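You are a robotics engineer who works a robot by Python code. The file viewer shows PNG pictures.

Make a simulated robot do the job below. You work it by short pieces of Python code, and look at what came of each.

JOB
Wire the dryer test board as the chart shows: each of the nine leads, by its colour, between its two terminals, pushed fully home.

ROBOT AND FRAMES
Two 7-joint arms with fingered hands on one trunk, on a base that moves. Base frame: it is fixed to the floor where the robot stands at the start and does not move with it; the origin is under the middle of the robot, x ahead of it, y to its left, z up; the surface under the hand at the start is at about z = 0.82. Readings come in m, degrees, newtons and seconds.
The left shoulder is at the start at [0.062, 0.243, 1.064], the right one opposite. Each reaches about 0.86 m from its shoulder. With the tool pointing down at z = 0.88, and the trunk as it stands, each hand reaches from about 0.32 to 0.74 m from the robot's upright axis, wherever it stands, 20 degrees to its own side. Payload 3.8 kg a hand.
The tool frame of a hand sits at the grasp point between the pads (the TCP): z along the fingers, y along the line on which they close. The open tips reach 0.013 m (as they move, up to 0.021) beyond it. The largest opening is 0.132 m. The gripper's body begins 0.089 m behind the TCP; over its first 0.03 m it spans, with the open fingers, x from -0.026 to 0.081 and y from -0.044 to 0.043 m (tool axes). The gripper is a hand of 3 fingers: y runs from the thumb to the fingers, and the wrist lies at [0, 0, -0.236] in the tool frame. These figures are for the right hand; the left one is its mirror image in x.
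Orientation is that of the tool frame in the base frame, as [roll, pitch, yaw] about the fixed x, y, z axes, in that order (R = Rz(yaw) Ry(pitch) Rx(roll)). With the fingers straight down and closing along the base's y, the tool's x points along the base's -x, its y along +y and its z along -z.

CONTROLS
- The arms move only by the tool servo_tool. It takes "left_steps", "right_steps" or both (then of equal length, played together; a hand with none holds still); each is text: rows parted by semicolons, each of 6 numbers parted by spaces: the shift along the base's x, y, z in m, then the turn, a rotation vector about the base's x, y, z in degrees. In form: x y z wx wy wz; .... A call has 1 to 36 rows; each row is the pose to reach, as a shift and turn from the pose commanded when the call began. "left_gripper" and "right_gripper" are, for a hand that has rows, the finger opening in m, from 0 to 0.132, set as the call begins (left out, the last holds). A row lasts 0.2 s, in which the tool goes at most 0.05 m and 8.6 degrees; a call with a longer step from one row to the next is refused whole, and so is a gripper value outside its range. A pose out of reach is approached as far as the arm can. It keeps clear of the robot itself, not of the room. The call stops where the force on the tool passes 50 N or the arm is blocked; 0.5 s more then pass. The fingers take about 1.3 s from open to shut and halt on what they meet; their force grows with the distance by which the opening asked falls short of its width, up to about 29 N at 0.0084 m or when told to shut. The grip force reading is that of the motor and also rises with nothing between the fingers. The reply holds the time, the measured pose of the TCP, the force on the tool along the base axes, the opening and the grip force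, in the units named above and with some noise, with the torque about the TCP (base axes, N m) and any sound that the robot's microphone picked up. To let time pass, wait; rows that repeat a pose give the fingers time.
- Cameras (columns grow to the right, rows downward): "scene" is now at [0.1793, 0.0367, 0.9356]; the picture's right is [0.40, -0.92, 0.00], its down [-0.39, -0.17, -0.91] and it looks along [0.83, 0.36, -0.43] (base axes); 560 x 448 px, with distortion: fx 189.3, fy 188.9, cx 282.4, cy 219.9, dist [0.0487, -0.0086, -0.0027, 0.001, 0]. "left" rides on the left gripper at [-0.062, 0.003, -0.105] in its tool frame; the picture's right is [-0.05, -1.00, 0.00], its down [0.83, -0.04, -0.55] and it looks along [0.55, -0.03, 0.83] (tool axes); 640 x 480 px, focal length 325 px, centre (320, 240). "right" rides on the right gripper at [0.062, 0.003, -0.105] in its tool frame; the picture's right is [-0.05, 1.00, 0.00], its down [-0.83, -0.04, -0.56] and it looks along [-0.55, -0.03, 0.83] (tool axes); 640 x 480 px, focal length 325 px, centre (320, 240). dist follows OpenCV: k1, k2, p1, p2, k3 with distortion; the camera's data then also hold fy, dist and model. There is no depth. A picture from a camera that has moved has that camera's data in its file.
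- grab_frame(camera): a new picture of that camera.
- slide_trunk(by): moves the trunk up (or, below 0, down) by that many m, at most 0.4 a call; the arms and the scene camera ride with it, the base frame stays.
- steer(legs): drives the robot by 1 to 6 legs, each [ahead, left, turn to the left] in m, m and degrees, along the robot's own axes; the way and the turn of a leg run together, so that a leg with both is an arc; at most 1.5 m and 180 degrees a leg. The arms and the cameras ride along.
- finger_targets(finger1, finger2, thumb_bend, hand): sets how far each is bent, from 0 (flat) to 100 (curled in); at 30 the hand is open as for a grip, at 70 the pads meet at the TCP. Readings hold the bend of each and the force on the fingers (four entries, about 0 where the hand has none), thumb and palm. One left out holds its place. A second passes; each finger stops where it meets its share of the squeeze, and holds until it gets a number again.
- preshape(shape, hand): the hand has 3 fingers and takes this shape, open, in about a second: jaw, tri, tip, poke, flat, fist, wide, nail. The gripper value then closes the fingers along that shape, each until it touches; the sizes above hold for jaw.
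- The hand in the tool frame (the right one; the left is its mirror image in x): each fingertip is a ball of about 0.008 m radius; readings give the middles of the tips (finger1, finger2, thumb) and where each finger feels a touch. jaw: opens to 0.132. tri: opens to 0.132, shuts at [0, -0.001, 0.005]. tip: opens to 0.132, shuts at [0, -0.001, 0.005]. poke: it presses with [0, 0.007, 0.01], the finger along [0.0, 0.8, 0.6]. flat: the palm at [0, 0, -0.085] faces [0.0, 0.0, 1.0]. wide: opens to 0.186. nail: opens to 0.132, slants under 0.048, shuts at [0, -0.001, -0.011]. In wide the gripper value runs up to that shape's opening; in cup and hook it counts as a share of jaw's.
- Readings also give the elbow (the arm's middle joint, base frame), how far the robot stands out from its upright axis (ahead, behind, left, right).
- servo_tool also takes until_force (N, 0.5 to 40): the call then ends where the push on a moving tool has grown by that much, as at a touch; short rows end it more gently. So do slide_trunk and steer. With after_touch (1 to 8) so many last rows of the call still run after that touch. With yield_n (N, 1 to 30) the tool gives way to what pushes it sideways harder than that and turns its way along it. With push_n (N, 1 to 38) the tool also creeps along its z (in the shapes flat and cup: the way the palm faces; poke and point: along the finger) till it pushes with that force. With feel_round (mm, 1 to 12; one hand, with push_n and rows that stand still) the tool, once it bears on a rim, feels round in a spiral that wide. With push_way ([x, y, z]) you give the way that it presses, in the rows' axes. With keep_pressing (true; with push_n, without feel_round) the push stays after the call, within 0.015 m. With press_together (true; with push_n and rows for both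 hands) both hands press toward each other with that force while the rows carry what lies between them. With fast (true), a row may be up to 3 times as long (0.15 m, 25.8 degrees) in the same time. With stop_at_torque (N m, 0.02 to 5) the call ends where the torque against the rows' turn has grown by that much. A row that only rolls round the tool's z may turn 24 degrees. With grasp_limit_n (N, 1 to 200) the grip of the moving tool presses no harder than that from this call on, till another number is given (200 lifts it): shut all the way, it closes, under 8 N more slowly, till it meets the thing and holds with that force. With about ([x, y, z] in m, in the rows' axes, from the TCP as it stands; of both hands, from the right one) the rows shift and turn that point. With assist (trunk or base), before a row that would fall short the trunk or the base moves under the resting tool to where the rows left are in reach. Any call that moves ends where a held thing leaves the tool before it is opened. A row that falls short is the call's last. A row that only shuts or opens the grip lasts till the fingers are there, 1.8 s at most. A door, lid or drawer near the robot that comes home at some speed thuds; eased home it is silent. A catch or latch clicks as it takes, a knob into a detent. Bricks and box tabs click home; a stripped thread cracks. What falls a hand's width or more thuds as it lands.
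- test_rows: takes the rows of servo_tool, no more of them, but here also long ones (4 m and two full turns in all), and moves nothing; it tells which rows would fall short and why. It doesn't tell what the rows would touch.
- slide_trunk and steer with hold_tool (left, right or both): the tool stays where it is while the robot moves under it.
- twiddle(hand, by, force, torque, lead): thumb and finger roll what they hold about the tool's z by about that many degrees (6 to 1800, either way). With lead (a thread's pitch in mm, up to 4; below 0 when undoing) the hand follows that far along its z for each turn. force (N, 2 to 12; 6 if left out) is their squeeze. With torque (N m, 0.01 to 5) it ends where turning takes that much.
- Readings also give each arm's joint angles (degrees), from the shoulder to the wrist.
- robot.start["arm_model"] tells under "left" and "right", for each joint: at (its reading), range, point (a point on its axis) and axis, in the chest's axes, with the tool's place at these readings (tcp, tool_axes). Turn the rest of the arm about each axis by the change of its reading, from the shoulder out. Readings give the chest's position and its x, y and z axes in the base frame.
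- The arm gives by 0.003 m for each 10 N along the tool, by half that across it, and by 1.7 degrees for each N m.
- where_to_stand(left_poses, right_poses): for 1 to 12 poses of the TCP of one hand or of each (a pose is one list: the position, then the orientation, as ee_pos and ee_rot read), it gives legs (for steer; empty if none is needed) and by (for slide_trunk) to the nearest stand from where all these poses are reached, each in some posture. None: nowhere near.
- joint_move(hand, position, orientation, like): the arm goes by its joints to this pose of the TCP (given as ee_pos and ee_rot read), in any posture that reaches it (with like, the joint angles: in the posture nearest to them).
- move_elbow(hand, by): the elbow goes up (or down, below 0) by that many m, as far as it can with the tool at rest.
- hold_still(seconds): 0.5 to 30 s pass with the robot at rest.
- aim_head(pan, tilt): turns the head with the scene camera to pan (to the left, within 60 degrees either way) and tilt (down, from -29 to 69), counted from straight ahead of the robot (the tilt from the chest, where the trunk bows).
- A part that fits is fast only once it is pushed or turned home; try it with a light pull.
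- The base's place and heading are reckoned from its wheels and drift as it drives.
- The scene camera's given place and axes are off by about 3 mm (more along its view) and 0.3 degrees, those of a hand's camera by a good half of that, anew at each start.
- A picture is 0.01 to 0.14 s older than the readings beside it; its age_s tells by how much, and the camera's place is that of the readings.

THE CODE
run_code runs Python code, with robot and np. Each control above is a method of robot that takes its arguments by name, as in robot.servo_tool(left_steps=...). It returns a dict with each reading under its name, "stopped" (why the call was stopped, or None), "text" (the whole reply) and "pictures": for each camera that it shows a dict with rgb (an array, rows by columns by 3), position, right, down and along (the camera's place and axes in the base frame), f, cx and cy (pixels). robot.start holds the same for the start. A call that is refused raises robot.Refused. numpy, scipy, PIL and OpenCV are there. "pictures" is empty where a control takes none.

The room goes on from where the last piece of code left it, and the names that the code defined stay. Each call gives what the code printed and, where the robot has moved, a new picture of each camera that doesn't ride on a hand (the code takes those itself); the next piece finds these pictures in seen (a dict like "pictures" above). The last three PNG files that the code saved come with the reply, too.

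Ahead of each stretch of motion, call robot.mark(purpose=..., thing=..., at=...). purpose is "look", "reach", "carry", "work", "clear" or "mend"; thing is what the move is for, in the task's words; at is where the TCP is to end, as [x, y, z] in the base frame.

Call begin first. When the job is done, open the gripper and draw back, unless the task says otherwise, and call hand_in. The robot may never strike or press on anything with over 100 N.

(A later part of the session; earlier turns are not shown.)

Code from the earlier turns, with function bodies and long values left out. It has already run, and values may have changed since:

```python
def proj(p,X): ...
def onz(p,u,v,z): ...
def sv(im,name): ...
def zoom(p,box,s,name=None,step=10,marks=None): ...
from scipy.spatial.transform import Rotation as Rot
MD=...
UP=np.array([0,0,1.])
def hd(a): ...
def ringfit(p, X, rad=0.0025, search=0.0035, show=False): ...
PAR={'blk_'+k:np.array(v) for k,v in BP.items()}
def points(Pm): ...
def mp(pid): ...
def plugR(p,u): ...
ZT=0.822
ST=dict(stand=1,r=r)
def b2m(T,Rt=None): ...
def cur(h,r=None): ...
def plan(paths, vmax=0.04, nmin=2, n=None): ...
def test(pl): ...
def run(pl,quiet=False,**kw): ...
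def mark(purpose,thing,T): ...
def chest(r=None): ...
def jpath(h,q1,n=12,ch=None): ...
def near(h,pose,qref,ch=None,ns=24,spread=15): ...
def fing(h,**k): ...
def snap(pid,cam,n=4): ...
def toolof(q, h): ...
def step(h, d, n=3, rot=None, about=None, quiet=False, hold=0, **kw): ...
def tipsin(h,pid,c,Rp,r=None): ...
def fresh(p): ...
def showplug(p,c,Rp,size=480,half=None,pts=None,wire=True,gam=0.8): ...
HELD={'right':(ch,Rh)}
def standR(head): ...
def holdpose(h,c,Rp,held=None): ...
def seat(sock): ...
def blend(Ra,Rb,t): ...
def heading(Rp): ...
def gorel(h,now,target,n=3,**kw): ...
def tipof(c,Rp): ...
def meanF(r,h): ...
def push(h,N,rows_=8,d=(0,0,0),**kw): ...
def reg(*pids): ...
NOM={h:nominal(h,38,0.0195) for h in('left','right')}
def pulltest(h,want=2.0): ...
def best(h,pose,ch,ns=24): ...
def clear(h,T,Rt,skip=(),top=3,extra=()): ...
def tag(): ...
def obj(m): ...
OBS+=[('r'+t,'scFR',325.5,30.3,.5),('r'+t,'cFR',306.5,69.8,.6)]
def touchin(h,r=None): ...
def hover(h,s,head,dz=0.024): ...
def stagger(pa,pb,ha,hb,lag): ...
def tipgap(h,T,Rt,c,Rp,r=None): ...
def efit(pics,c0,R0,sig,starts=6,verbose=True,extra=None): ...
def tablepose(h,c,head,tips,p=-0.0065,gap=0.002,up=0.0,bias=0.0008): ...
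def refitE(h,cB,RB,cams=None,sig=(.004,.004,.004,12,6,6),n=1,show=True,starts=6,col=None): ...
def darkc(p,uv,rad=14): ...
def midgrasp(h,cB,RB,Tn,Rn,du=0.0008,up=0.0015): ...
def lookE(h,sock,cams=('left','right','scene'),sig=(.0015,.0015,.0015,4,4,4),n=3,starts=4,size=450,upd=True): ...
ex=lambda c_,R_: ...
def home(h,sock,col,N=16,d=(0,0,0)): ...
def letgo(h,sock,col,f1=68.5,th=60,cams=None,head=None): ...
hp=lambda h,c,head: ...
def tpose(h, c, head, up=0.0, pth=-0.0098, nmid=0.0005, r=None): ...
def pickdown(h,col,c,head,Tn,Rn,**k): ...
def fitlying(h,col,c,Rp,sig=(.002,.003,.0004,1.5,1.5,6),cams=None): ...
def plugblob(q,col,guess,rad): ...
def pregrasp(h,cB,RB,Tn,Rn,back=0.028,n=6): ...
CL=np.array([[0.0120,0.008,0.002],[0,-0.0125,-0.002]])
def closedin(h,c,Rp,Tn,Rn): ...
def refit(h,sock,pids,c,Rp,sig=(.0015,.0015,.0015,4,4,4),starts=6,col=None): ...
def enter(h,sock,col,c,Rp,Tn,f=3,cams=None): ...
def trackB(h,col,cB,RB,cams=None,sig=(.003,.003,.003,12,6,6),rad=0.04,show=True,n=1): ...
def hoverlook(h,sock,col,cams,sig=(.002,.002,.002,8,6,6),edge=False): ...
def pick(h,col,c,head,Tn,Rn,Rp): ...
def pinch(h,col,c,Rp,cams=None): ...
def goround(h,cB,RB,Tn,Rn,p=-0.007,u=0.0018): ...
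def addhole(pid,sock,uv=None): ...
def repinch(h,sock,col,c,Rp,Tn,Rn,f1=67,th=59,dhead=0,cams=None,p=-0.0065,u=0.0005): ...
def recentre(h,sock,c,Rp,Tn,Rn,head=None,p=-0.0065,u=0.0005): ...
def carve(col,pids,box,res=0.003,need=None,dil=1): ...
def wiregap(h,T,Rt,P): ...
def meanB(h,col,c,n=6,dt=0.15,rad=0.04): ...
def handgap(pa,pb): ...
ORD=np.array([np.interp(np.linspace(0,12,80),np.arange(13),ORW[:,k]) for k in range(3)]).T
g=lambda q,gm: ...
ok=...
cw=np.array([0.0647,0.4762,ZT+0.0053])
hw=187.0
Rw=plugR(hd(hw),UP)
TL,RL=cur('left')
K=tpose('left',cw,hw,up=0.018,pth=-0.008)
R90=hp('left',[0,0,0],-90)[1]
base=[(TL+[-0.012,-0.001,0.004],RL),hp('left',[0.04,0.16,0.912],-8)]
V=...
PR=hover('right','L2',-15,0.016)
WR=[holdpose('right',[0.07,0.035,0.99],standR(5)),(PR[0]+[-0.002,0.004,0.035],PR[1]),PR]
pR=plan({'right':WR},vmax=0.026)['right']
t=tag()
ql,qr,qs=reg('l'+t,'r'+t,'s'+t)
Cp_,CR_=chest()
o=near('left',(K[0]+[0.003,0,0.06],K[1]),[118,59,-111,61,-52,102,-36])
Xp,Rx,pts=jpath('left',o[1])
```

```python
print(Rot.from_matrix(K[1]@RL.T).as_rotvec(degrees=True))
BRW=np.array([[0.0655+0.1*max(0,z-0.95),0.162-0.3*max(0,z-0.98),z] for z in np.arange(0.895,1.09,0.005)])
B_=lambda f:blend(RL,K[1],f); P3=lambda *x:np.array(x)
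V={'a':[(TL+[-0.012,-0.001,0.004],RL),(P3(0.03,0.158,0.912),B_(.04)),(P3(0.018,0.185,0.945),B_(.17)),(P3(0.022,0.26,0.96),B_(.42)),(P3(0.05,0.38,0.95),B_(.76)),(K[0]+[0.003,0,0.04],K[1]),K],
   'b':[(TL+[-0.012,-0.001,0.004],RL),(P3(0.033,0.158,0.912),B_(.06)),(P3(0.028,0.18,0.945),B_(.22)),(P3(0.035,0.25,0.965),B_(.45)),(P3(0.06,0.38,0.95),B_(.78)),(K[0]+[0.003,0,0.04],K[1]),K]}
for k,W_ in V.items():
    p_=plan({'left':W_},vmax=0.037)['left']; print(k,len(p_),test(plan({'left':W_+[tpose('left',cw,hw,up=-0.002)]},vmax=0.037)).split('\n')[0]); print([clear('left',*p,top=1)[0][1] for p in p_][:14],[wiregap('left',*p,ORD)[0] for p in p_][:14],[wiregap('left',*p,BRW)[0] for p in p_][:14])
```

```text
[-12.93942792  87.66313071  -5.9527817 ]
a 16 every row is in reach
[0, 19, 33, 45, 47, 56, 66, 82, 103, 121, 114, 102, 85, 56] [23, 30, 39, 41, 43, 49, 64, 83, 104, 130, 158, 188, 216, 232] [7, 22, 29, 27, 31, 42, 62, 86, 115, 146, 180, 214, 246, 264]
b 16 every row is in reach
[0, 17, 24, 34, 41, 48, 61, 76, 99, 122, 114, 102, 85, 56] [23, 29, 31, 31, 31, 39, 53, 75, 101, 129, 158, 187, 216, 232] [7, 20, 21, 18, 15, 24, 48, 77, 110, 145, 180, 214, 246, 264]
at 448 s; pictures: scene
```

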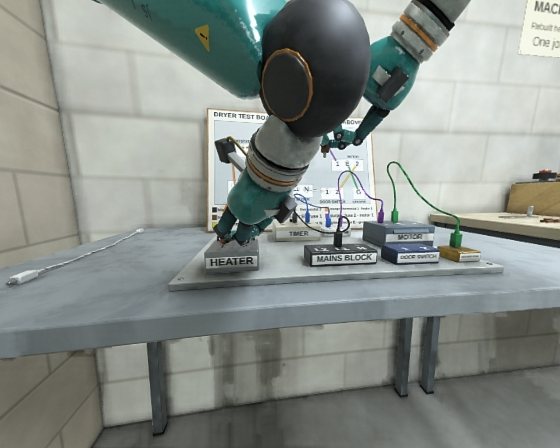

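```python
pL=plan({'left':V['a']},vmax=0.033)['left']
PR=hover('right','L2',-20,0.016); WR=[holdpose('right',[0.075,0.03,0.995],standR(3)),(PR[0]+[-0.002,0.004,0.035],PR[1]),PR]
pR=plan({'right':WR},vmax=0.024)['right']
pl=stagger(pL,pR,'left','right',7); tx=test(pl); print(len(pL),len(pR),tx); print([handgap(a,b) for a,b in zip(pl['left'],pl['right'])])
print([wiregap('right',*p,ORD)[0] for p in pR],[clear('right',*p,top=1)[0] for p in pR][-3:], clear('right',*holdpose('right',seat('L2'),standR(-20)),top=5))
if tx.startswith('every'):
    mark('carry','brown lead to mains L2',PR[0]); r=run(pl); print(b2m(np.array(r['left_elbow'])))
    t=tag()
    for c_ in('right','scene','left'): snap(c_[0]+t,c_,3)
    qr,qs,ql=reg('r'+t,'s'+t,'l'+t)
    sv(np.hstack([np.asarray(qr['rgb']).astype(np.uint8),np.asarray(ql['rgb']).astype(np.uint8)]),'a.png')
    c,Rp,Tn,Rn=refit('right','L2',['r'+t,'s'+t],None,None,sig=(.003,.003,.003,10,10,8),starts=12); print(touchin('right'),heading(Rp))
```

```text
17 12 every row is in reach
left fingertips at the last pose, as now bent (base frame): [[0.399, 0.748, 0.848], [0.433, 0.708, 0.887], [0.414, 0.715, 0.847]]
right fingertips at the last pose, as now bent (base frame): [[0.434, 0.28, 0.901], [0.41, 0.327, 0.921], [0.437, 0.303, 0.904]]
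[121, 121, 111, 115, 124, 140, 162, 184, 208, 233, 260, 285, 308, 331, 340, 338, 335, 334, 333]
[127, 122, 115, 106, 97, 88, 81, 71, 60, 56, 58, 60] [('wire_L1/f1', 22), ('wire_L1/f1', 17), ('wire_L1/f1', 15)] [('mains/f1m', 7), ('plug_L1/f1', 11), ('wire_L1/f1', 15), ('board/f2m', 31), ('table/f2m', 41)]
t 452.1 stopped: None {"left joints allow a turn about the tool's z of": [140.0, -220.0], "right joints allow a turn about the tool's z of": [100.0, -270.0]}
  >> left joints allow a turn about the tool's z of: [140.0, -220.0]
  >> right joints allow a turn about the tool's z of: [100.0, -270.0]
  left map [0.066  0.4761 0.8548] z [-0.59  0.01 -0.81] F [-0.7  0.1  0.1] gap 0.0187 grip 0.1 bend [68.0, 100.0, 60.0] ff [0.0, 0.0, 0.0, 0.0, 0.0, 0.0]
     tips [[-0.0121, 0.0118, 0.0055], [0.0119, -0.0223, -0.0438], [-0.0001, -0.02, -0.0002]] q [118.5, 59.9, -104.7, 58.8, -55.7, 108.0, -35.1] {}
  right map [0.0505 0.0367 0.8986] z [ 0.71 -0.36 -0.61] F [-0.1 -0.1 -0.3] gap 0.0083 grip 15.5 bend [72.0, 100.0, 62.0] ff [15.6, 0.1, 0.0, 0.0, 15.6, 0.0]
     tips [[0.0122, 0.007, 0.0004], [-0.0121, -0.0214, -0.0427], [-0.0005, -0.0123, -0.0047]] q [133.0, 45.1, -102.5, 130.3, -121.3, 103.5, 78.7] {'right_touch': [[0.009, 0.0032, 0.0005], None, [0.0042, -0.0083, -0.0007]]}
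   off target mm [1.2 0.6 0.8] deg 0.35
   off target mm [ 1.5 -1.2  3.3] deg 0.3
[-0.07581254  0.54501966  1.1188    ]
r172 no holes
s172 no holes
l172 no holes
efit shift [-3.6  3.6  3.8] turn [-5.   1.9 -1.7] scores [121, 103, 90, 90, 89, 84, 48, 41, 41, 40, 39, 20] 2nd [ 7.4 -1.4 -4.7  2.  -2.7  2.2]
  tip-hole mm [-2.  -2.5 22.5] axis [ 0.042  0.018 -0.999]
[[0.9, 4.5, -0.2], None, [-0.3, -7.7, -2.6]] -14.814093473659817
at 452 s; pictures: scene, a.png, f.png
```

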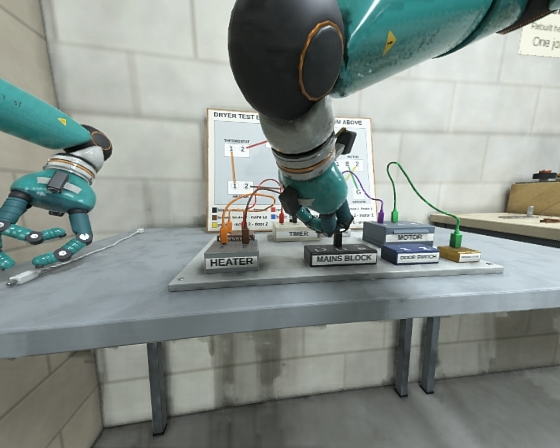

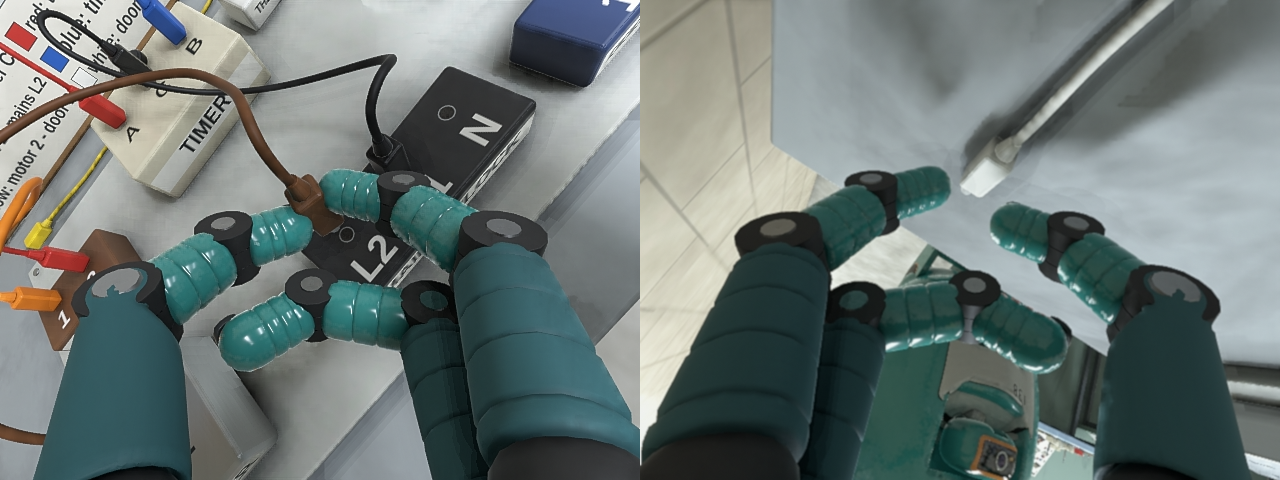

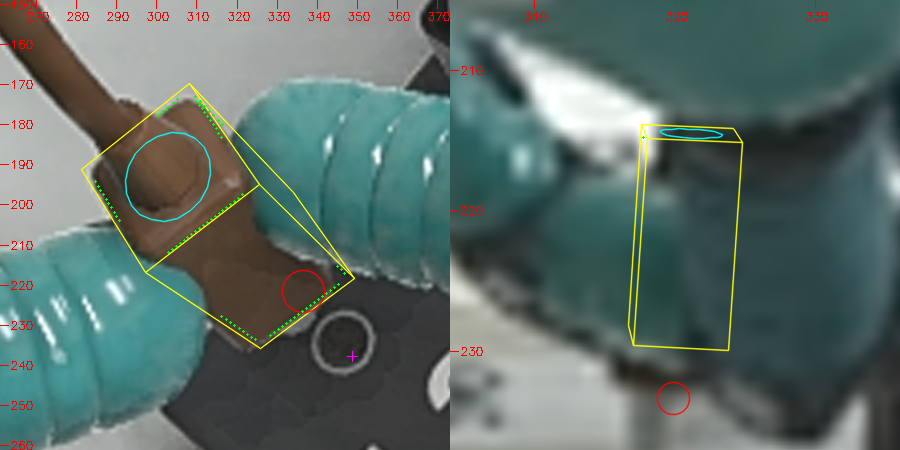

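```python
pid='r172'; p=mp(pid)
sv(np.hstack([zoom(p,(330,218,363,251),12),zoom(p,(431,97,464,130),12)]),'a.png')
OBS.append((pid,'N',447.0,113.0,0.5)); addhole(pid,'L2',uv=(346.5,234.2))
qr=fresh(mp(pid)); Tn,Rn=toolof(qr,'right'); X=points(PAR)['L2']; print(proj(qr,X),proj(qr,points(PAR)['N']),Tn,cur('right')[0])
tch=np.array([ST['r']['right_touch'][k] for k in(0,2)])
def exT(c,Rp):
    P=(tch@Rn.T+Tn-c)@Rp*1e3; return ((P[0,1]-6.2)**2+(P[1,1]+6.2)**2)/0.5**2*0.5
c0,R0=Tn+Rn@NOM['right'][0],Rn@NOM['right'][1]
for k in range(2):
    c,Rp=efit([qr],c0+[0,0,-0.0],R0,(.003,.002,.003,10,10,8),starts=14,extra=exT); print(((tipof(c,Rp)-X)*1e3).round(1),Rp[:,0].round(3),heading(Rp),((tch@Rn.T+Tn-c)@Rp*1e3).round(1).tolist())
sv(showplug(qr,c,Rp,600,half=50,pts=[X]),'f.png')
```

```text
[346.74579883 234.29019812] [446.58064522 113.04785138] [0.04953678 0.03768837 0.89705577] [0.05051239 0.03667383 0.8986    ]
efit shift [-2.9  1.6 -0.5] turn [-8.6 -2.6 -3.4] scores [105, 101, 99, 93, 80, 78, 77, 73, 63, 59, 53, 50, 44, 43] 2nd [ 1.2  1.4  0.4  1.2 -1.5  1.8]
[-1.4  1.4 17.3] [-0.003  0.114 -0.993] -9.665225763280324 [[-3.7, 5.6, 3.0], [-4.0, -6.5, -0.4]]
efit shift [-3.   1.3 -0.4] turn [-6.  -2.9 -3.4] scores [102, 101, 94, 94, 91, 87, 80, 79, 73, 63, 55, 52, 48, 48] 2nd [ 0.4 -0.1 -0.2  0.2  0.  -0. ]
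[-1.4  1.8 17.4] [-0.007  0.115 -0.993] -12.221040581277816 [[-3.6, 6.1, 2.7], [-4.0, -6.1, -0.1]]
at 452 s; pictures: a.png, f.png
```

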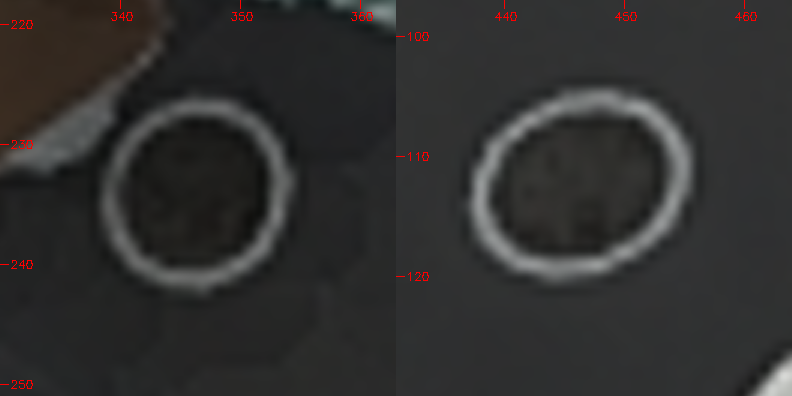

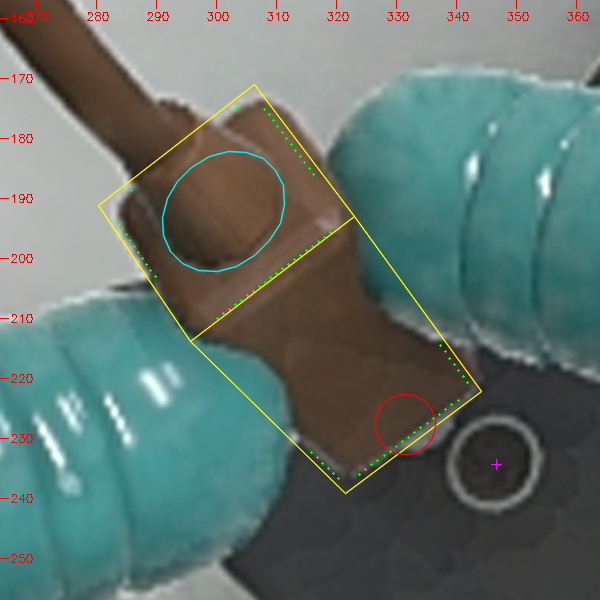

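```python
c=c+[0,-0.0005,0]; HELD['right']=(Rn.T@(c-Tn),Rn.T@Rp)
print(clear('right',*holdpose('right',seat('L2'),standR(heading(Rp))),top=4))
c,Rp,Tn,Rn=enter('right','L2','brown',c,Rp,Tn,f=2.5,cams=('right',))
```

```text
[('mains/f2', 7), ('plug_L1/f1', 12), ('wire_L1/f1', 16), ('board/f2m', 30)]
align mm [  1.4  -1.3 -14.4] tilt [-6.6 -0.4  0. ]
went down 4.3 stopped in row 4 (ri [-0.  -0.2 -1.5] [16.1, 0.0, 0.0, 0.1, 15.6, 0.1] [[0.0122, 0.007, 0.0004], [-0.0121, -0.0214, -0.0427], [-0.0005, -0.0123, -0.0047]]
r173 no holes
efit shift [-0.5 -0.3  0.4] turn [-1.8  1.2 -1.2] scores [96, 96, 96, 96] 2nd [-0.  0.  0. -0.  0. -0.]
  tip-hole mm [ 0.  -0.2 -1.3] prior [-0.2 -0.9 -1.8] axis [ 0.022  0.013 -1.   ] head -10.8
[[-3.5, 5.6, 3.1], None, [-3.5, -7.0, 0.8]] [('mains/f2', 7), ('plug_L1/f1', 11), ('wire_L1/f1', 16)]
at 455 s; pictures: scene, f.png
```

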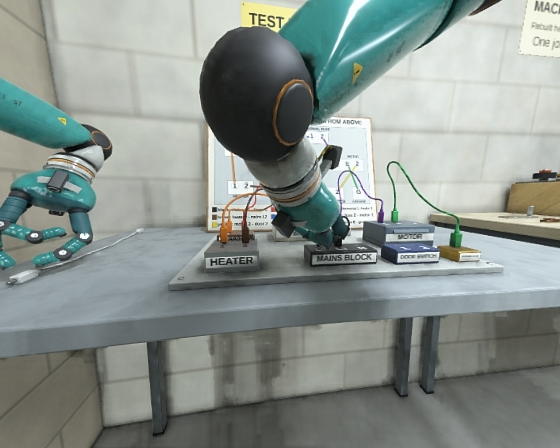

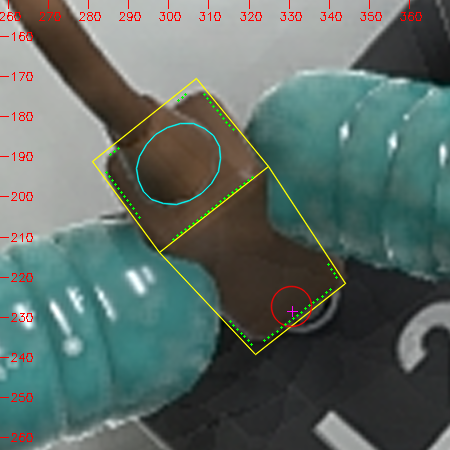

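```python
HELD['right']=(Rn.T@(c-Tn),Rn.T@Rp)
mark('work','press brown plug home in mains L2',cur('right')[0]+[0,0,-0.009])
r=push('right',9,6); print(touchin('right'))
c,Rp,Tn,Rn=lookE('right','L2',cams=('right',),sig=(.002,.002,.002,6,6,6),starts=8,n=1); print(touchin('right'),clear('right',Tn,Rn))
```

```text
push 9 down 2.2 z [0.0503 0.0398 0.8745] F [-0.7 -0.8  5.7] [17.9, 0.0, 0.0, 0.0, 16.2, 0.0] [0.0122, 0.007, 0.0004] [-0.0005, -0.0123, -0.0047] None []
[[-3.4, 5.8, 2.5], None, [-4.1, -6.5, 0.0]]
r174 no holes
efit shift [-3.3  0.2  2.1] turn [-0.6  2.4  1.2] scores [95, 93, 90, 78, 77, 74, 57, 49] 2nd [-0.2 -0.   0.1 -0.4  0.   0.1]
  tip-hole mm [-1.1  1.1 -0.3] prior [ 0.2  1.6 -3.5] axis [ 0.068 -0.016 -0.998] head -10.2
[[0.0, 5.6, 0.5], None, [-0.9, -6.7, -2.2]] [('mains/f2m', 12), ('plug_L1/f1', 13), ('wire_L1/f1', 17)]
at 456 s; pictures: scene, f.png
```

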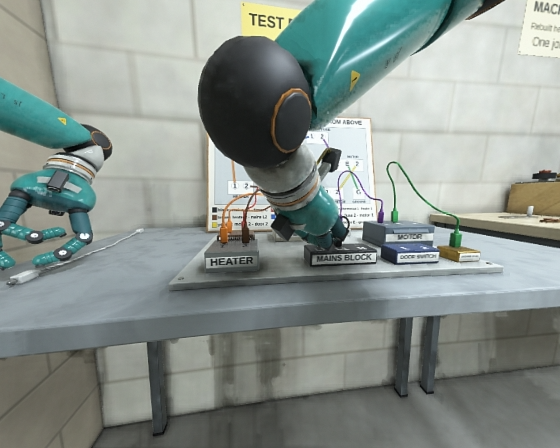

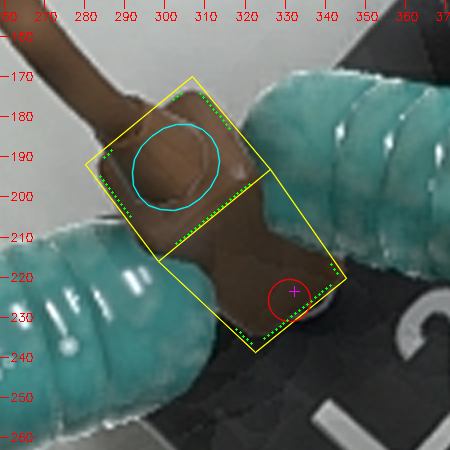

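```python
q3=fresh(mp('r173')); T3,R3=toolof(q3,'right'); c3,Rp3=efit([q3],T3+R3@np.array([0.0,0,0])+ (R3@HELD['right'][0])+[0,0,-0.003],R3@HELD['right'][1],(.001,.001,.001,3,3,3),starts=3); HELD['right']=(R3.T@(c3-T3),R3.T@Rp3); print(touchin('right'))
ok=home('right','L2','brown')
if ok:
    mark('work','light pull on brown plug in mains L2',cur('right')[0]+[0,0,0.006]); ok=pulltest('right'); print(ok)
    if ok: c,Rp=letgo('right','L2','brown',f1=66,th=59,cams=('right',))
else:
    c,Rp,Tn,Rn=lookE('right','L2',cams=('right',),sig=(.002,.002,.002,6,6,6),starts=8,n=1)
```

```text
efit shift [-1.3 -0.  -0.3] turn [ 1.3 -5.7 -0.4] scores [97, 89, 59] 2nd [ 0.1 -0.2 -0.3 -0.4  0.3 -0.3]
[[-1.6, 5.7, 0.6], None, [-2.7, -6.7, -1.7]]
push 16 down 5.8 z [0.0501 0.0366 0.8687] F [-3.3 -4.3 12.7] [20.8, 0.1, 0.0, 0.1, 12.3, 0.0] [0.0122, 0.0031, -0.0009] [-0.0001, -0.0174, -0.0021] None []
[[-1.6, 1.8, -2.1], None, [-2.8, -9.6, -2.5]]
r175 no holes
efit shift [-3.  -3.3 -1.7] turn [ 7.4 -3.4  7.1] scores [99, 80, 42, 31, 19, 15, 14, 11] 2nd [-0.9 -0.3 -1.9 -2.1 -3.4 -1.3]
  tip-hole mm [-3.  -0.3 -3.8] prior [-3.4 -0.8 -7. ] axis [-0.112 -0.095 -0.989] head -19.3
at 458 s; pictures: scene, f.png
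```

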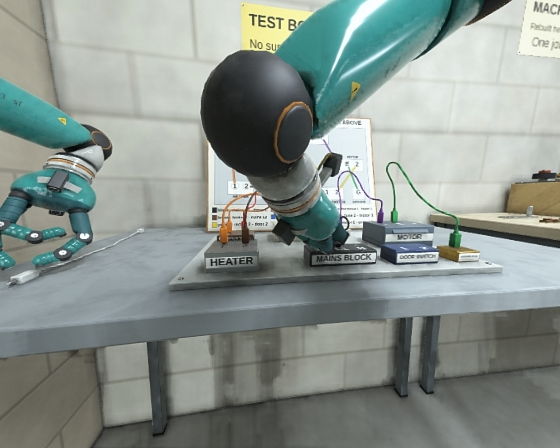

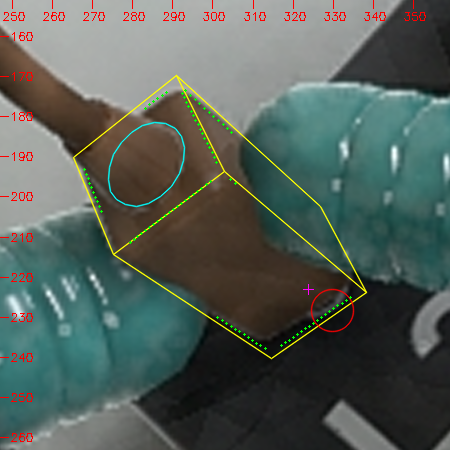

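```python
ok=home('right','L2','brown',d=(-0.002,-0.003,0))
if ok:
    mark('work','light pull on brown plug in mains L2',cur('right')[0]+[0,0,0.006]); ok=pulltest('right'); print(ok)
    if ok: c,Rp=letgo('right','L2','brown',f1=66,th=59,cams=('right',))
else:
    c,Rp,Tn,Rn=lookE('right','L2',cams=('right',),sig=(.002,.002,.002,6,6,6),starts=8,n=1); print(touchin('right'),clear('right',Tn,Rn))
```

```text
push 16 down -0.2 z [0.0494 0.0366 0.8689] F [-0.7 -1.2 15.4] [18.4, 0.1, 0.0, 0.0, 14.0, 0.0] [0.0117, 0.0019, -0.0008] [-0.0001, -0.0174, -0.0021] None []
[[1.1, 3.9, -1.2], None, [-0.4, -6.7, -1.0]]
r176 no holes
efit shift [-1.9 -0.1  0.8] turn [ 4.1  7.3 -2. ] scores [123, 119, 117, 111, 107, 105, 94, 87] 2nd [ 3.8 -1.3 -3.7  1.7 -2.2  0.8]
  tip-hole mm [-1.4 -0.6 -3.1] prior [-3.9 -0.8 -5. ] axis [ 0.023 -0.105 -0.994] head -22.5
[[3.2, 3.9, -1.9], None, [2.0, -6.7, -1.1]] [('mains/f2', 6), ('plug_L1/f1', 11), ('wire_L1/f1', 15)]
at 461 s; pictures: scene, f.png
```

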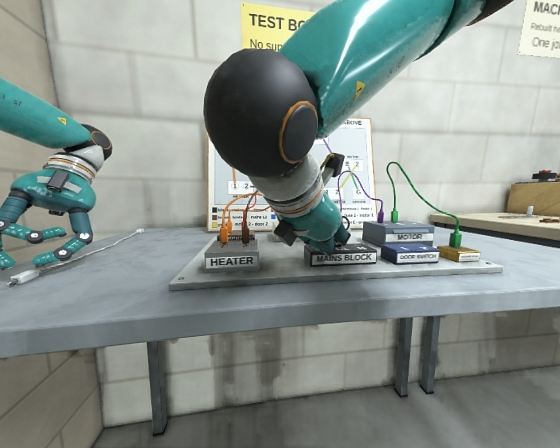

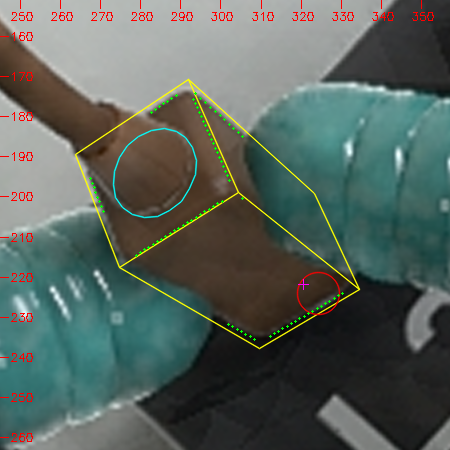

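```python
pid='r176'; p=mp(pid); uvN=proj(p,points(PAR)['N']); print(uvN)
uv,q=ringfit(p,points(PAR)['N'],search=0.006); print(uv,q)
snap('s176','scene',6); qs=fresh(mp('s176'))
sv(np.hstack([zoom(g(p,0.7),(240,30,560,290),2.3,step=20,marks=[uv]),zoom(g(qs,0.6),(295,215,355,264),598/49)]),'a.png')
print(ST['r']['right_torque'] if 'right_torque' in ST['r'] else [k for k in ST['r'] if k.startswith('right')], ST['r']['right_joint angles'])
```

```text
[438.51185085  90.63714458]
[440.05674141  89.18431072] 0.5268949866294861
['right_ee_pos', 'right_ee_rot', 'right_force', 'right_mean force', 'right_ft_torque', 'right_finger_gap', 'right_gripper_force', 'right_shape', 'right_bend', 'right_finger forces', 'right_fingertips', 'right_touch', 'right_joint angles', 'right_elbow', "right joints allow a turn about the tool's z of"] [136.5, 36.5, -112.7, 126.8, -120.2, 101.9, 83.3]
at 461 s; pictures: a.png
```

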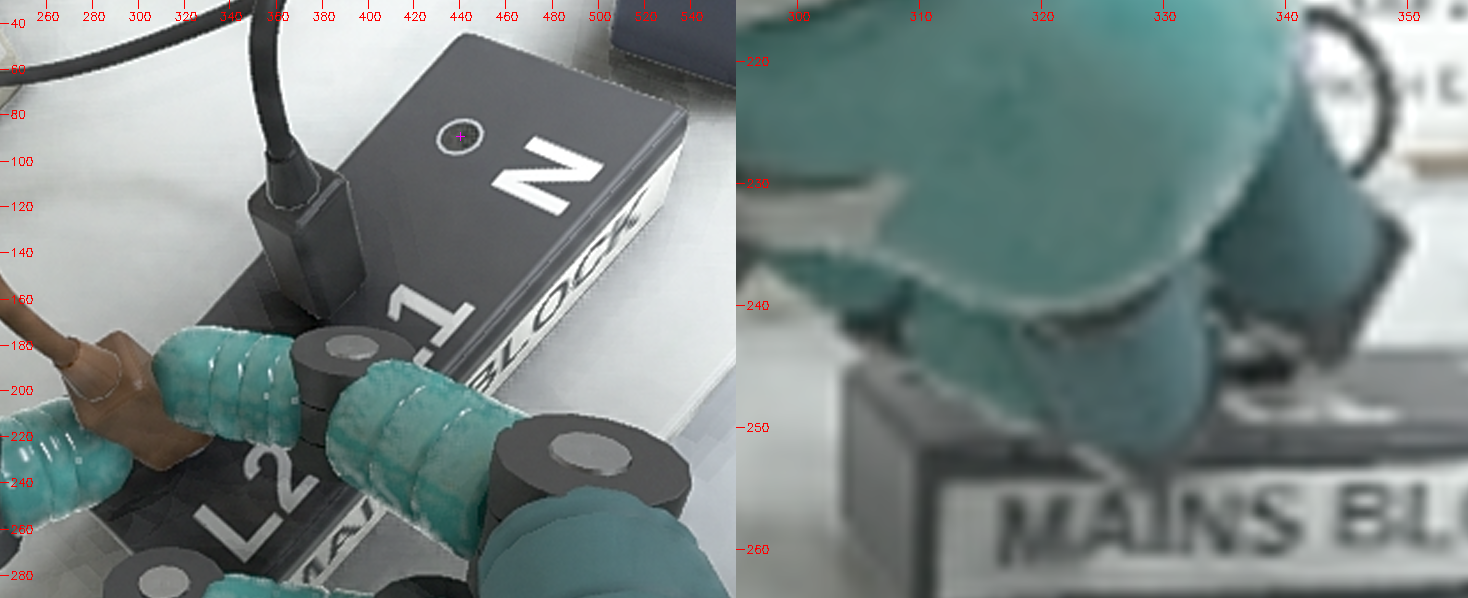

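```python
addhole(pid,'N',uv=tuple(uv)); qr=fresh(mp(pid)); Tn,Rn=toolof(qr,'right'); X=points(PAR)['L2']; print(Tn,cur('right')[0])
def holefit(qs_,sock,head,depth=0.006,starts=12,sig=(.003,.001,.001,20,8,8)):
    X=points(PAR)[sock]
    def ex(c,Rp):
        d=(X-[0,0,0.002])-c; e=(d-Rp[:,0]*(d@Rp[:,0]))*1e3; return (e@e)/0.4**2
    c,Rp=efit(qs_,seat(sock)+[0,0,0.010-depth],standR(head),sig,starts=starts,extra=ex); print('  tip-hole',((tipof(c,Rp)-X)*1e3).round(1),'axis',Rp[:,0].round(3),'head',round(heading(Rp),1)); return c,Rp
for d_ in(0.003,0.006,0.009): c,Rp=holefit([qr],'L2',-18,d_)
HELD['right']=(Rn.T@(c-Tn),Rn.T@Rp); print(touchin('right'),clear('right',Tn,Rn),tipsin('right',pid,c,Rp).tolist())
sv(showplug(qr,c,Rp,600,half=50,pts=[X]),'f.png'); print(ST['r']['right_ft_torque'])
```

```text
[0.04965247 0.0373111  0.86875998] [0.04939744 0.03659088 0.8689    ]
efit shift [ 4.6 -2.4 -0.9] turn [11.9 -3.   8.1] scores [119, 115, 111, 111, 99, 85, 62, 26, 26, 25, 22, 21] 2nd [-3.6  0.7  2.7 -3.   2.4 -1. ]
  tip-hole [-0.7 -0.4 -7.3] axis [-0.105 -0.107 -0.989] head -30.1
efit shift [ 2.  -2.5 -1.2] turn [12.6 -3.2  8.2] scores [121, 119, 116, 111, 109, 109, 107, 44, 42, 35, 32, 21] 2nd [-0.1  0.   0.1  0.1  0.   0. ]
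  tip-hole [-0.6 -0.4 -7.7] axis [-0.11  -0.107 -0.988] head -30.8
efit shift [-1.5 -2.4 -0.8] turn [11.7 -2.9  8.2] scores [118, 110, 109, 107, 101, 43, 41, 40, 39, 38, 38, 26] 2nd [-2.   0.4  1.8 -2.2  1.4 -0.9]
  tip-hole [-0.8 -0.5 -7.2] axis [-0.104 -0.11  -0.989] head -29.9
[[-0.5, 5.3, 0.5], None, [-2.2, -5.0, 2.7]] [('mains/f2', 5), ('plug_L1/f1', 11), ('wire_L1/f1', 15)] [[-2.1, 10.9, 1.3], [-16.5, -18.5, 43.7], [-2.7, -11.6, 4.0]]
[0.02, -0.09, 0.01]
at 461 s; pictures: f.png
```

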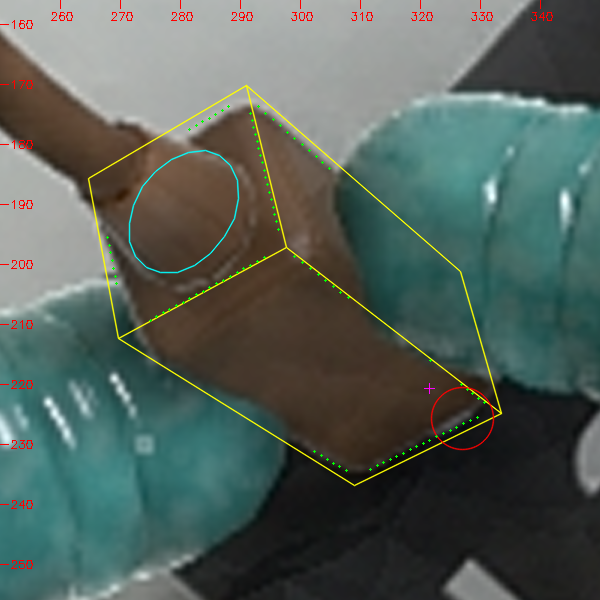

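```python
mark('mend','re-pinch brown plug in mains L2',cur('right')[0]+[0,0,0.008])
r=step('right',[0,0,0.0095],3,hold=1,quiet=True); print(meanF(r,'right').round(1),cur('right')[0].round(4))
r=fing('right',finger1=67,thumb_bend=59)
t=tag(); pid='r'+t; snap(pid,'right',3); p=mp(pid); uv,q=ringfit(p,points(PAR)['N'],search=0.006); print(uv,q); addhole(pid,'N',uv=tuple(uv)); qr=fresh(mp(pid)); Tn,Rn=toolof(qr,'right')
c,Rp=holefit([qr],'L2',-18,0.006,starts=14); print(tipsin('right',pid,c,Rp).tolist())
sv(showplug(qr,c,Rp,600,half=60,pts=[X]),'f.png')
```

```text
[-0.7 -0.  -1.5] [0.0498 0.0363 0.8707]
t 462.4 stopped: None {}
  right map [0.05   0.0363 0.8711] z [ 0.71 -0.43 -0.56] F [-0.6  1.6 -0.1] gap 0.0197 grip 0.0 bend [68.0, 100.0, 60.0] ff [0.0, 0.1, 0.1, 0.0, 0.0, 0.1]
     tips [[0.0124, 0.0118, 0.0047], [-0.0121, -0.0214, -0.0427], [-0.0001, -0.0198, -0.0006]] q [136.9, 37.3, -112.2, 126.9, -119.4, 101.3, 82.2] {}
[441.09461961  93.68603842] 0.5181942582130432
efit shift [-4.3 -0.2  2.2] turn [4.7 2.3 1.7] scores [212, 212, 212, 211, 198, 195, 194, 191, 190, 186, 111, 46, 45, 39] 2nd [-0.1  0.   0.1 -0.   0.  -0. ]
  tip-hole [-1.4 -0.1 -1.7] axis [ 0.027 -0.042 -0.999] head -22.7
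[[5.6, 17.2, -2.1], [-14.5, -28.1, 36.4], [2.0, -17.0, -2.6]]
at 462 s; pictures: scene, f.png
```

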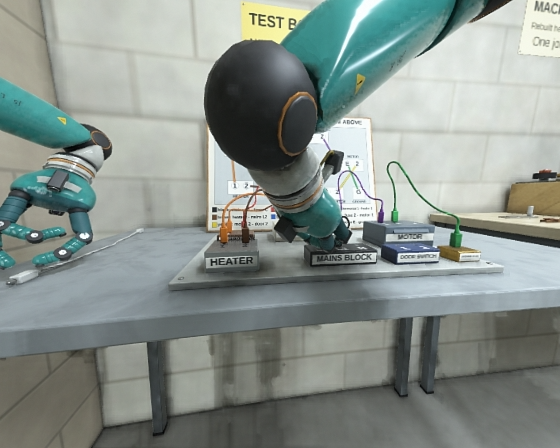

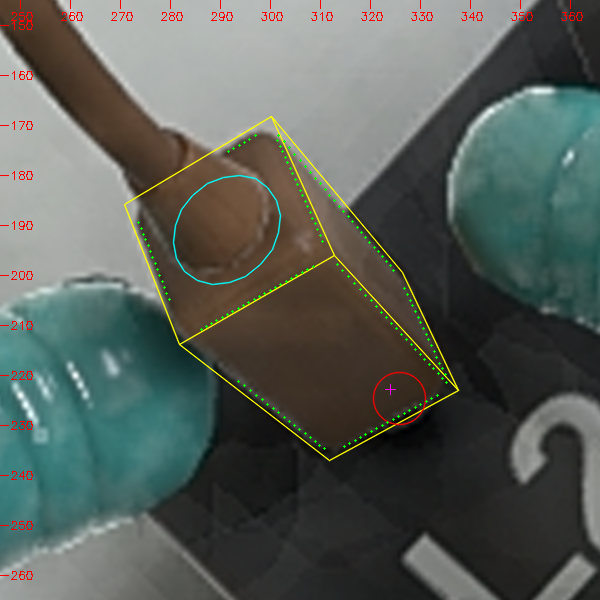

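```python
G_=recentre('right','L2',c,Rp,Tn,Rn,head=-22,p=-0.0055,u=0.001); print((G_[0]-Tn)*1e3,Rot.from_matrix(G_[1]@Rn.T).as_rotvec(degrees=True))
q_old=qr
r=gorel('right',(Tn,Rn),G_,4,quiet=True); print(r['stopped'],meanF(r,'right').round(1))
t=tag(); pid='r'+t; snap(pid,'right',3); snap('s'+t,'scene',4); p=mp(pid); uv,q=ringfit(p,points(PAR)['N'],search=0.006); print(uv,q); addhole(pid,'N',uv=tuple(uv)); qr=fresh(mp(pid)); Tn,Rn=toolof(qr,'right')
c,Rp=holefit([qr,q_old],'L2',-22,0.004,starts=10); print(tipsin('right',pid,c,Rp).tolist(),closedin('right',c,Rp,Tn,Rn).tolist())
sv(np.hstack([showplug(qr,c,Rp,500,half=60,pts=[X]),showplug(fresh(mp('s'+t)),c,Rp,500,half=25,pts=[X],gam=0.6)]),'f.png')
```

```text
[[3.6, 3.4], [3.2, 3.7], [2.8, 4.0], [2.4, 4.3]] [('mains/th', 10), ('plug_L1/f1', 13), ('wire_L1/f1', 17)]
[0.46704394 1.93837291 8.94349532] [ 4.13191427  1.68110143 -3.50922919]
move mm [0.5 1.9 8.9] turn [ 4.1  1.7 -3.5]
None [-1.   0.7 -0.2]
[433.1177734   89.61271039] 0.483340322971344
efit shift [ 1.9 -1.1 -0.7] turn [ 7.9 -4.2  4.9] scores [361, 361, 361, 360, 360, 359, 359, 358, 354, 342] 2nd [ 0.1 -0.  -0.1 -0.3 -0.1  0. ]
  tip-hole [-1.3 -0.3 -5.8] axis [-0.103 -0.045 -0.994] head -30.1
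[[-3.4, 19.4, 0.4], [-27.6, -21.6, 42.8], [-12.1, -14.8, 2.4]] [[-7.5, 15.2, 1.8], [-9.9, -8.5, 5.5]]
at 464 s; pictures: scene, f.png
```

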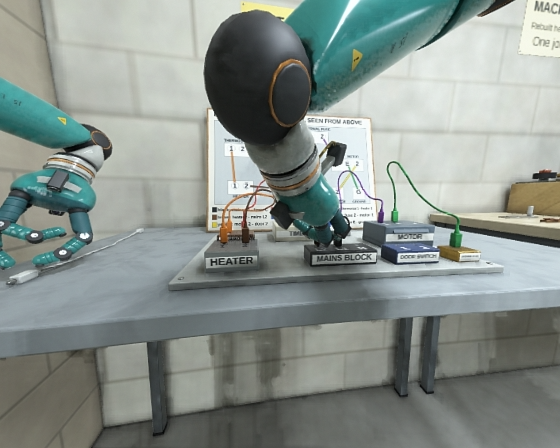

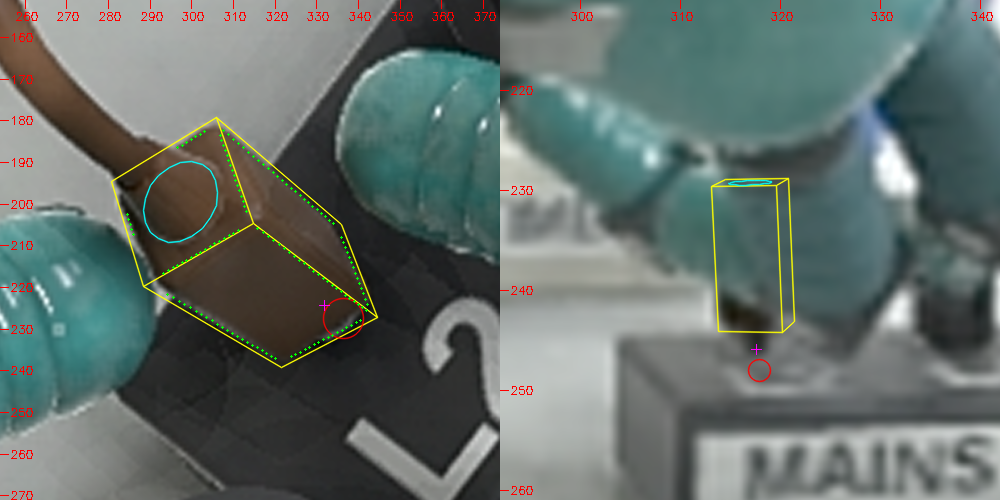

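```python
c,Rp=efit([qr],seat('L2')+[0,0,0.0045],standR(-24),(.0004,.002,.002,20,4,4),starts=12); print(((tipof(c,Rp)-X)*1e3).round(1),Rp[:,0].round(3),heading(Rp)); print(tipsin('right',pid,c,Rp).tolist(),closedin('right',c,Rp,Tn,Rn).tolist())
sv(np.hstack([showplug(qr,c,Rp,600,half=45,pts=[X],gam=0.6),showplug(qr,c,Rp,600,half=45,wire=False,gam=0.6)]),'f.png')
```

```text
efit shift [-0.  -1.  -0.5] turn [ 5.8 -4.2  5.1] scores [173, 173, 173, 173, 172, 166, 166, 162, 138, 128, 67, 28] 2nd [-0.  -0.   0.  -0.1 -0.   0. ]
[-1.5 -0.3 -5.3] [-0.105 -0.046 -0.993] -29.971361888502624
[[-3.0, 19.2, 0.2], [-27.2, -21.8, 42.6], [-11.7, -15.0, 2.2]] [[-7.1, 15.1, 1.6], [-9.5, -8.6, 5.2]]
at 464 s; pictures: f.png
```

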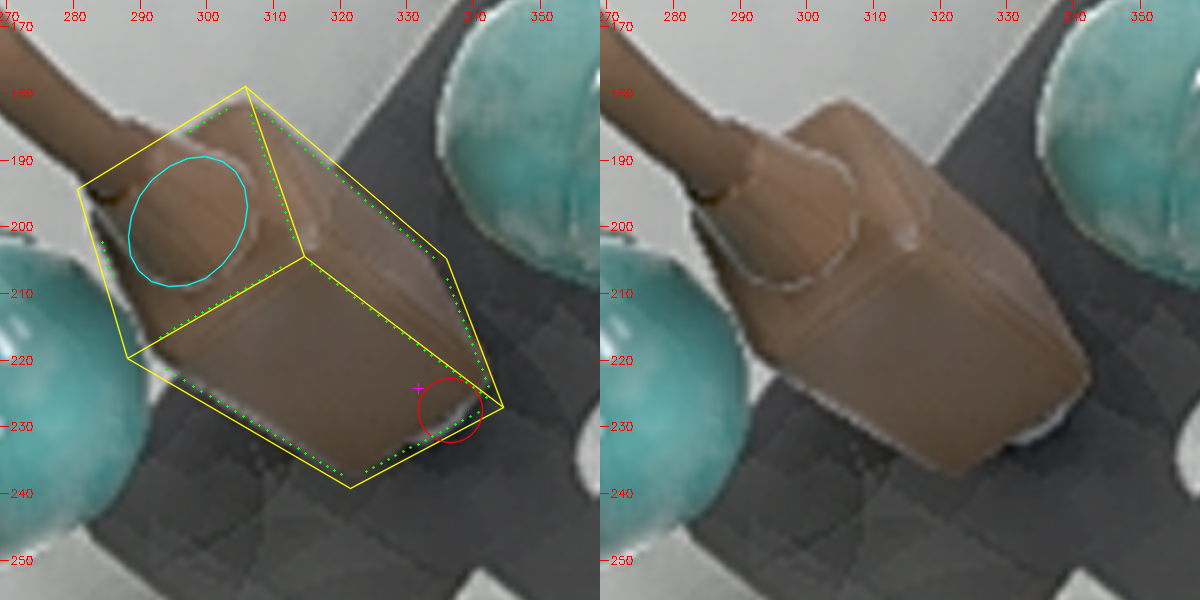

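```python
Rm=blend(Rp,standR(-27),0.5); Rt=holdpose('right',c,Rm,NOM['right'])[1]; mid=CL.mean(0); T=c+Rp@np.array([-0.0068,0,0.0015])-Rt@mid
print((T-Tn)*1e3,Rot.from_matrix(Rt@Rn.T).as_rotvec(degrees=True),closedin('right',c,Rp,T,Rt).tolist(),tipgap('right',T,Rt,c,Rp))
r=gorel('right',(Tn,Rn),(T,Rt),3,quiet=True,hold=1); print(r['stopped'],meanF(r,'right').round(1))
r=fing('right',finger1=80,thumb_bend=64.5)
t=tag(); pid='r'+t; snap(pid,'right',3); p=mp(pid); uv,q=ringfit(p,points(PAR)['N'],search=0.006); print(uv,q); addhole(pid,'N',uv=tuple(uv)); qr=fresh(mp(pid)); Tn,Rn=toolof(qr,'right')
c,Rp=efit([qr],c,Rm,(.0005,.002,.002,8,4,4),starts=10); print(((tipof(c,Rp)-X)*1e3).round(1),Rp[:,0].round(3),heading(Rp)); HELD['right']=(Rn.T@(c-Tn),Rn.T@Rp); print(touchin('right'))
sv(showplug(qr,c,Rp,600,half=50,pts=[X],gam=0.6),'f.png')
```

```text
[ 3.12397737  1.96497275 -1.81133017] [-1.68213814  3.050116   -6.25988546] [[-6.1, 12.0, 1.0], [-7.5, -12.0, 2.0]] [2.8 4.5]
move mm [ 3.1  2.  -1.8] turn [-1.7  3.1 -6.3]
None [ 0.7 -0.1 -1. ]
t 465.6 stopped: None {}
  right map [0.0528 0.0393 0.8772] z [ 0.59 -0.51 -0.63] F [-0.7 -0.9 -0.6] gap 0.0086 grip 12.9 bend [72.0, 100.0, 64.0] ff [12.6, 0.0, 0.0, 0.0, 12.6, 0.1]
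     tips [[0.0115, 0.0058, 0.0025], [-0.0121, -0.0214, -0.0427], [-0.0002, -0.0134, -0.0018]] q [139.9, 36.3, -110.8, 119.2, -107.2, 98.1, 82.1] {'right_touch': [[0.0092, 0.0018, 0.0006], None, [0.0047, -0.0092, -0.0011]]}
[422.54107668  83.00420565] 0.5528028607368469
efit shift [ 0.2 -0.7  0.3] turn [ 2.  -0.5  1.4] scores [95, 93, 92, 91, 89, 81, 64, 62, 62, 61] 2nd [-0.1 -0.1  0.5 -2.7  0.7 -0.2]
[-0.7  0.5 -5.6] [-0.073 -0.041 -0.997] -30.503647858215835
[[-6.7, 5.7, -0.2], None, [-8.4, -6.1, -0.8]]
at 466 s; pictures: scene, f.png
```

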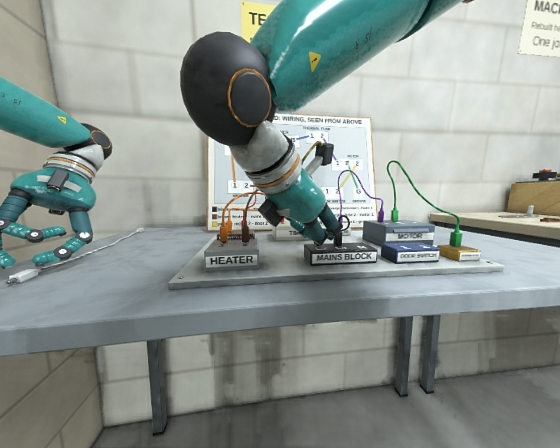

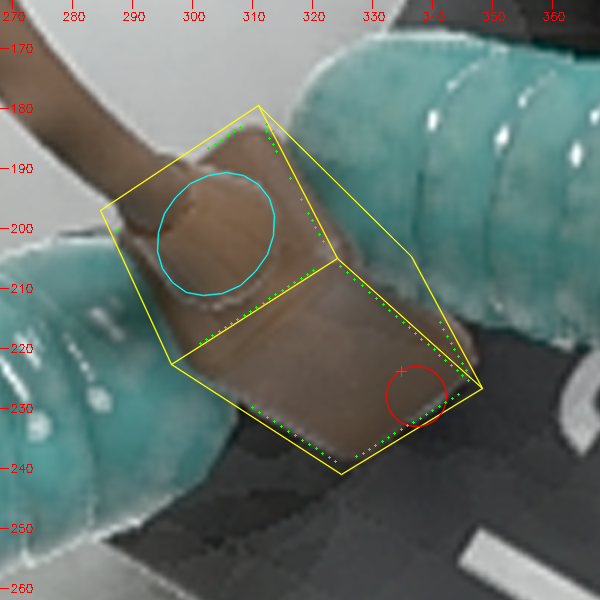

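```python
r=fing('right',finger1=82,thumb_bend=65)
mark('work','press brown plug home in mains L2',cur('right')[0]+[-0.002,-0.002,-0.006])
w=np.degrees(np.cross(Rp[:,0],-UP)); r=step('right',[0,0,-0.002],2,rot=w,about=X-[0,0,0.003]-Tn,quiet=True); print(w,meanF(r,'right').round(1))
ok=home('right','L2','brown',d=(-0.0012,-0.0018,0))
if ok:
    mark('work','light pull on brown plug in mains L2',cur('right')[0]+[0,0,0.006]); ok=pulltest('right'); print(ok)
    if ok: c,Rp=letgo('right','L2','brown',f1=66,th=59,cams=('right',))
else:
    c,Rp,Tn,Rn=lookE('right','L2',cams=('right',),sig=(.001,.002,.002,6,6,6),starts=8,n=1); print(touchin('right'),clear('right',Tn,Rn))
```

```text
t 466.5 stopped: None {}
  right map [0.0534 0.0402 0.8778] z [ 0.59 -0.51 -0.63] F [2.2 1.  2.2] gap 0.0083 grip 15.4 bend [69.0, 100.0, 67.0] ff [14.2, 0.0, 0.0, 0.1, 16.5, 0.1]
     tips [[0.0112, 0.0099, 0.0032], [-0.0121, -0.0214, -0.0427], [0.0004, -0.0087, -0.0019]] q [140.0, 36.3, -110.7, 119.1, -107.3, 98.2, 82.0] {'right_touch': [[0.0089, 0.0068, 0.0013], None, [0.0029, -0.0031, 0.0004]]}
[ 2.34429908 -4.16672928  0.        ] [3.6 1.  6.9]
push 16 down 3.0 z [0.0509 0.0412 0.8749] F [ 1.8  0.6 13.3] [19.9, 0.0, 0.0, 0.1, 25.1, 0.1] [0.0118, 0.0081, 0.0011] [-0.0004, -0.0108, -0.001] None []
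[[-5.8, 7.6, 0.5], None, [-5.9, -4.9, 0.6]]
r180 no holes
efit shift [-0.1  1.  -1. ] turn [1.2 3.7 0.3] scores [92, 91, 78, 77, 72, 68, 62, 35] 2nd [ 1.9 -0.5 -1.4  0.8 -1.2 -0.2]
  tip-hole mm [ 0.9  0.7 -7.5] prior [-0.7  2.9 -7.7] axis [ 0.068 -0.04  -0.997] head -31.5
[[-5.8, 6.6, 1.0], None, [-6.0, -5.8, 1.4]] [('mains/f1m', 13), ('plug_L1/f1', 15), ('wire_L1/f1', 19)]
at 470 s; pictures: scene, f.png
```

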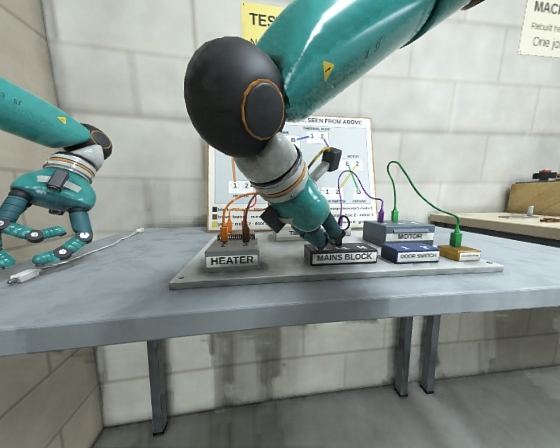

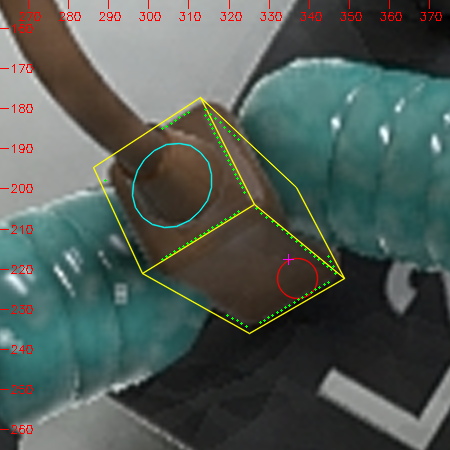

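```python
ok=home('right','L2','brown',N=21,d=(0.001,0,0))
if ok:
    mark('work','light pull on brown plug in mains L2',cur('right')[0]+[0,0,0.006]); ok=pulltest('right'); print(ok)
    if ok: c,Rp=letgo('right','L2','brown',f1=66,th=59,cams=('right',))
else:
    c,Rp,Tn,Rn=lookE('right','L2',cams=('right',),sig=(.001,.002,.002,6,6,6),starts=8,n=1); print(touchin('right'),clear('right',Tn,Rn))
```

```text
push 21 down 1.0 z [0.0517 0.039  0.8739] F [ 2.6  2.3 20.2] [20.4, 0.0, 0.0, 0.0, 25.0, 0.1] [0.0124, 0.0093, 0.0022] [-0.0001, -0.0104, -0.0005] None []
[[-5.7, 8.0, 1.2], None, [-5.1, -4.7, 1.1]]
r181 no holes
efit shift [ 0.4  0.7 -0. ] turn [-0.8 -2.  -1.2] scores [98, 91, 90, 67, 67, 67, 61, 30] 2nd [-0.2 -0.   0.5 -0.9  0.9 -0. ]
  tip-hole mm [ 0.5 -1.4 -9.3] prior [ 1.3 -1.6 -8.9] axis [ 0.048 -0.007 -0.999] head -30.7
[[-6.1, 7.2, 1.5], None, [-5.3, -5.5, 1.2]] [('mains/f2m', 11), ('plug_L1/f1', 13), ('wire_L1/f1', 17)]
at 472 s; pictures: scene, f.png
```

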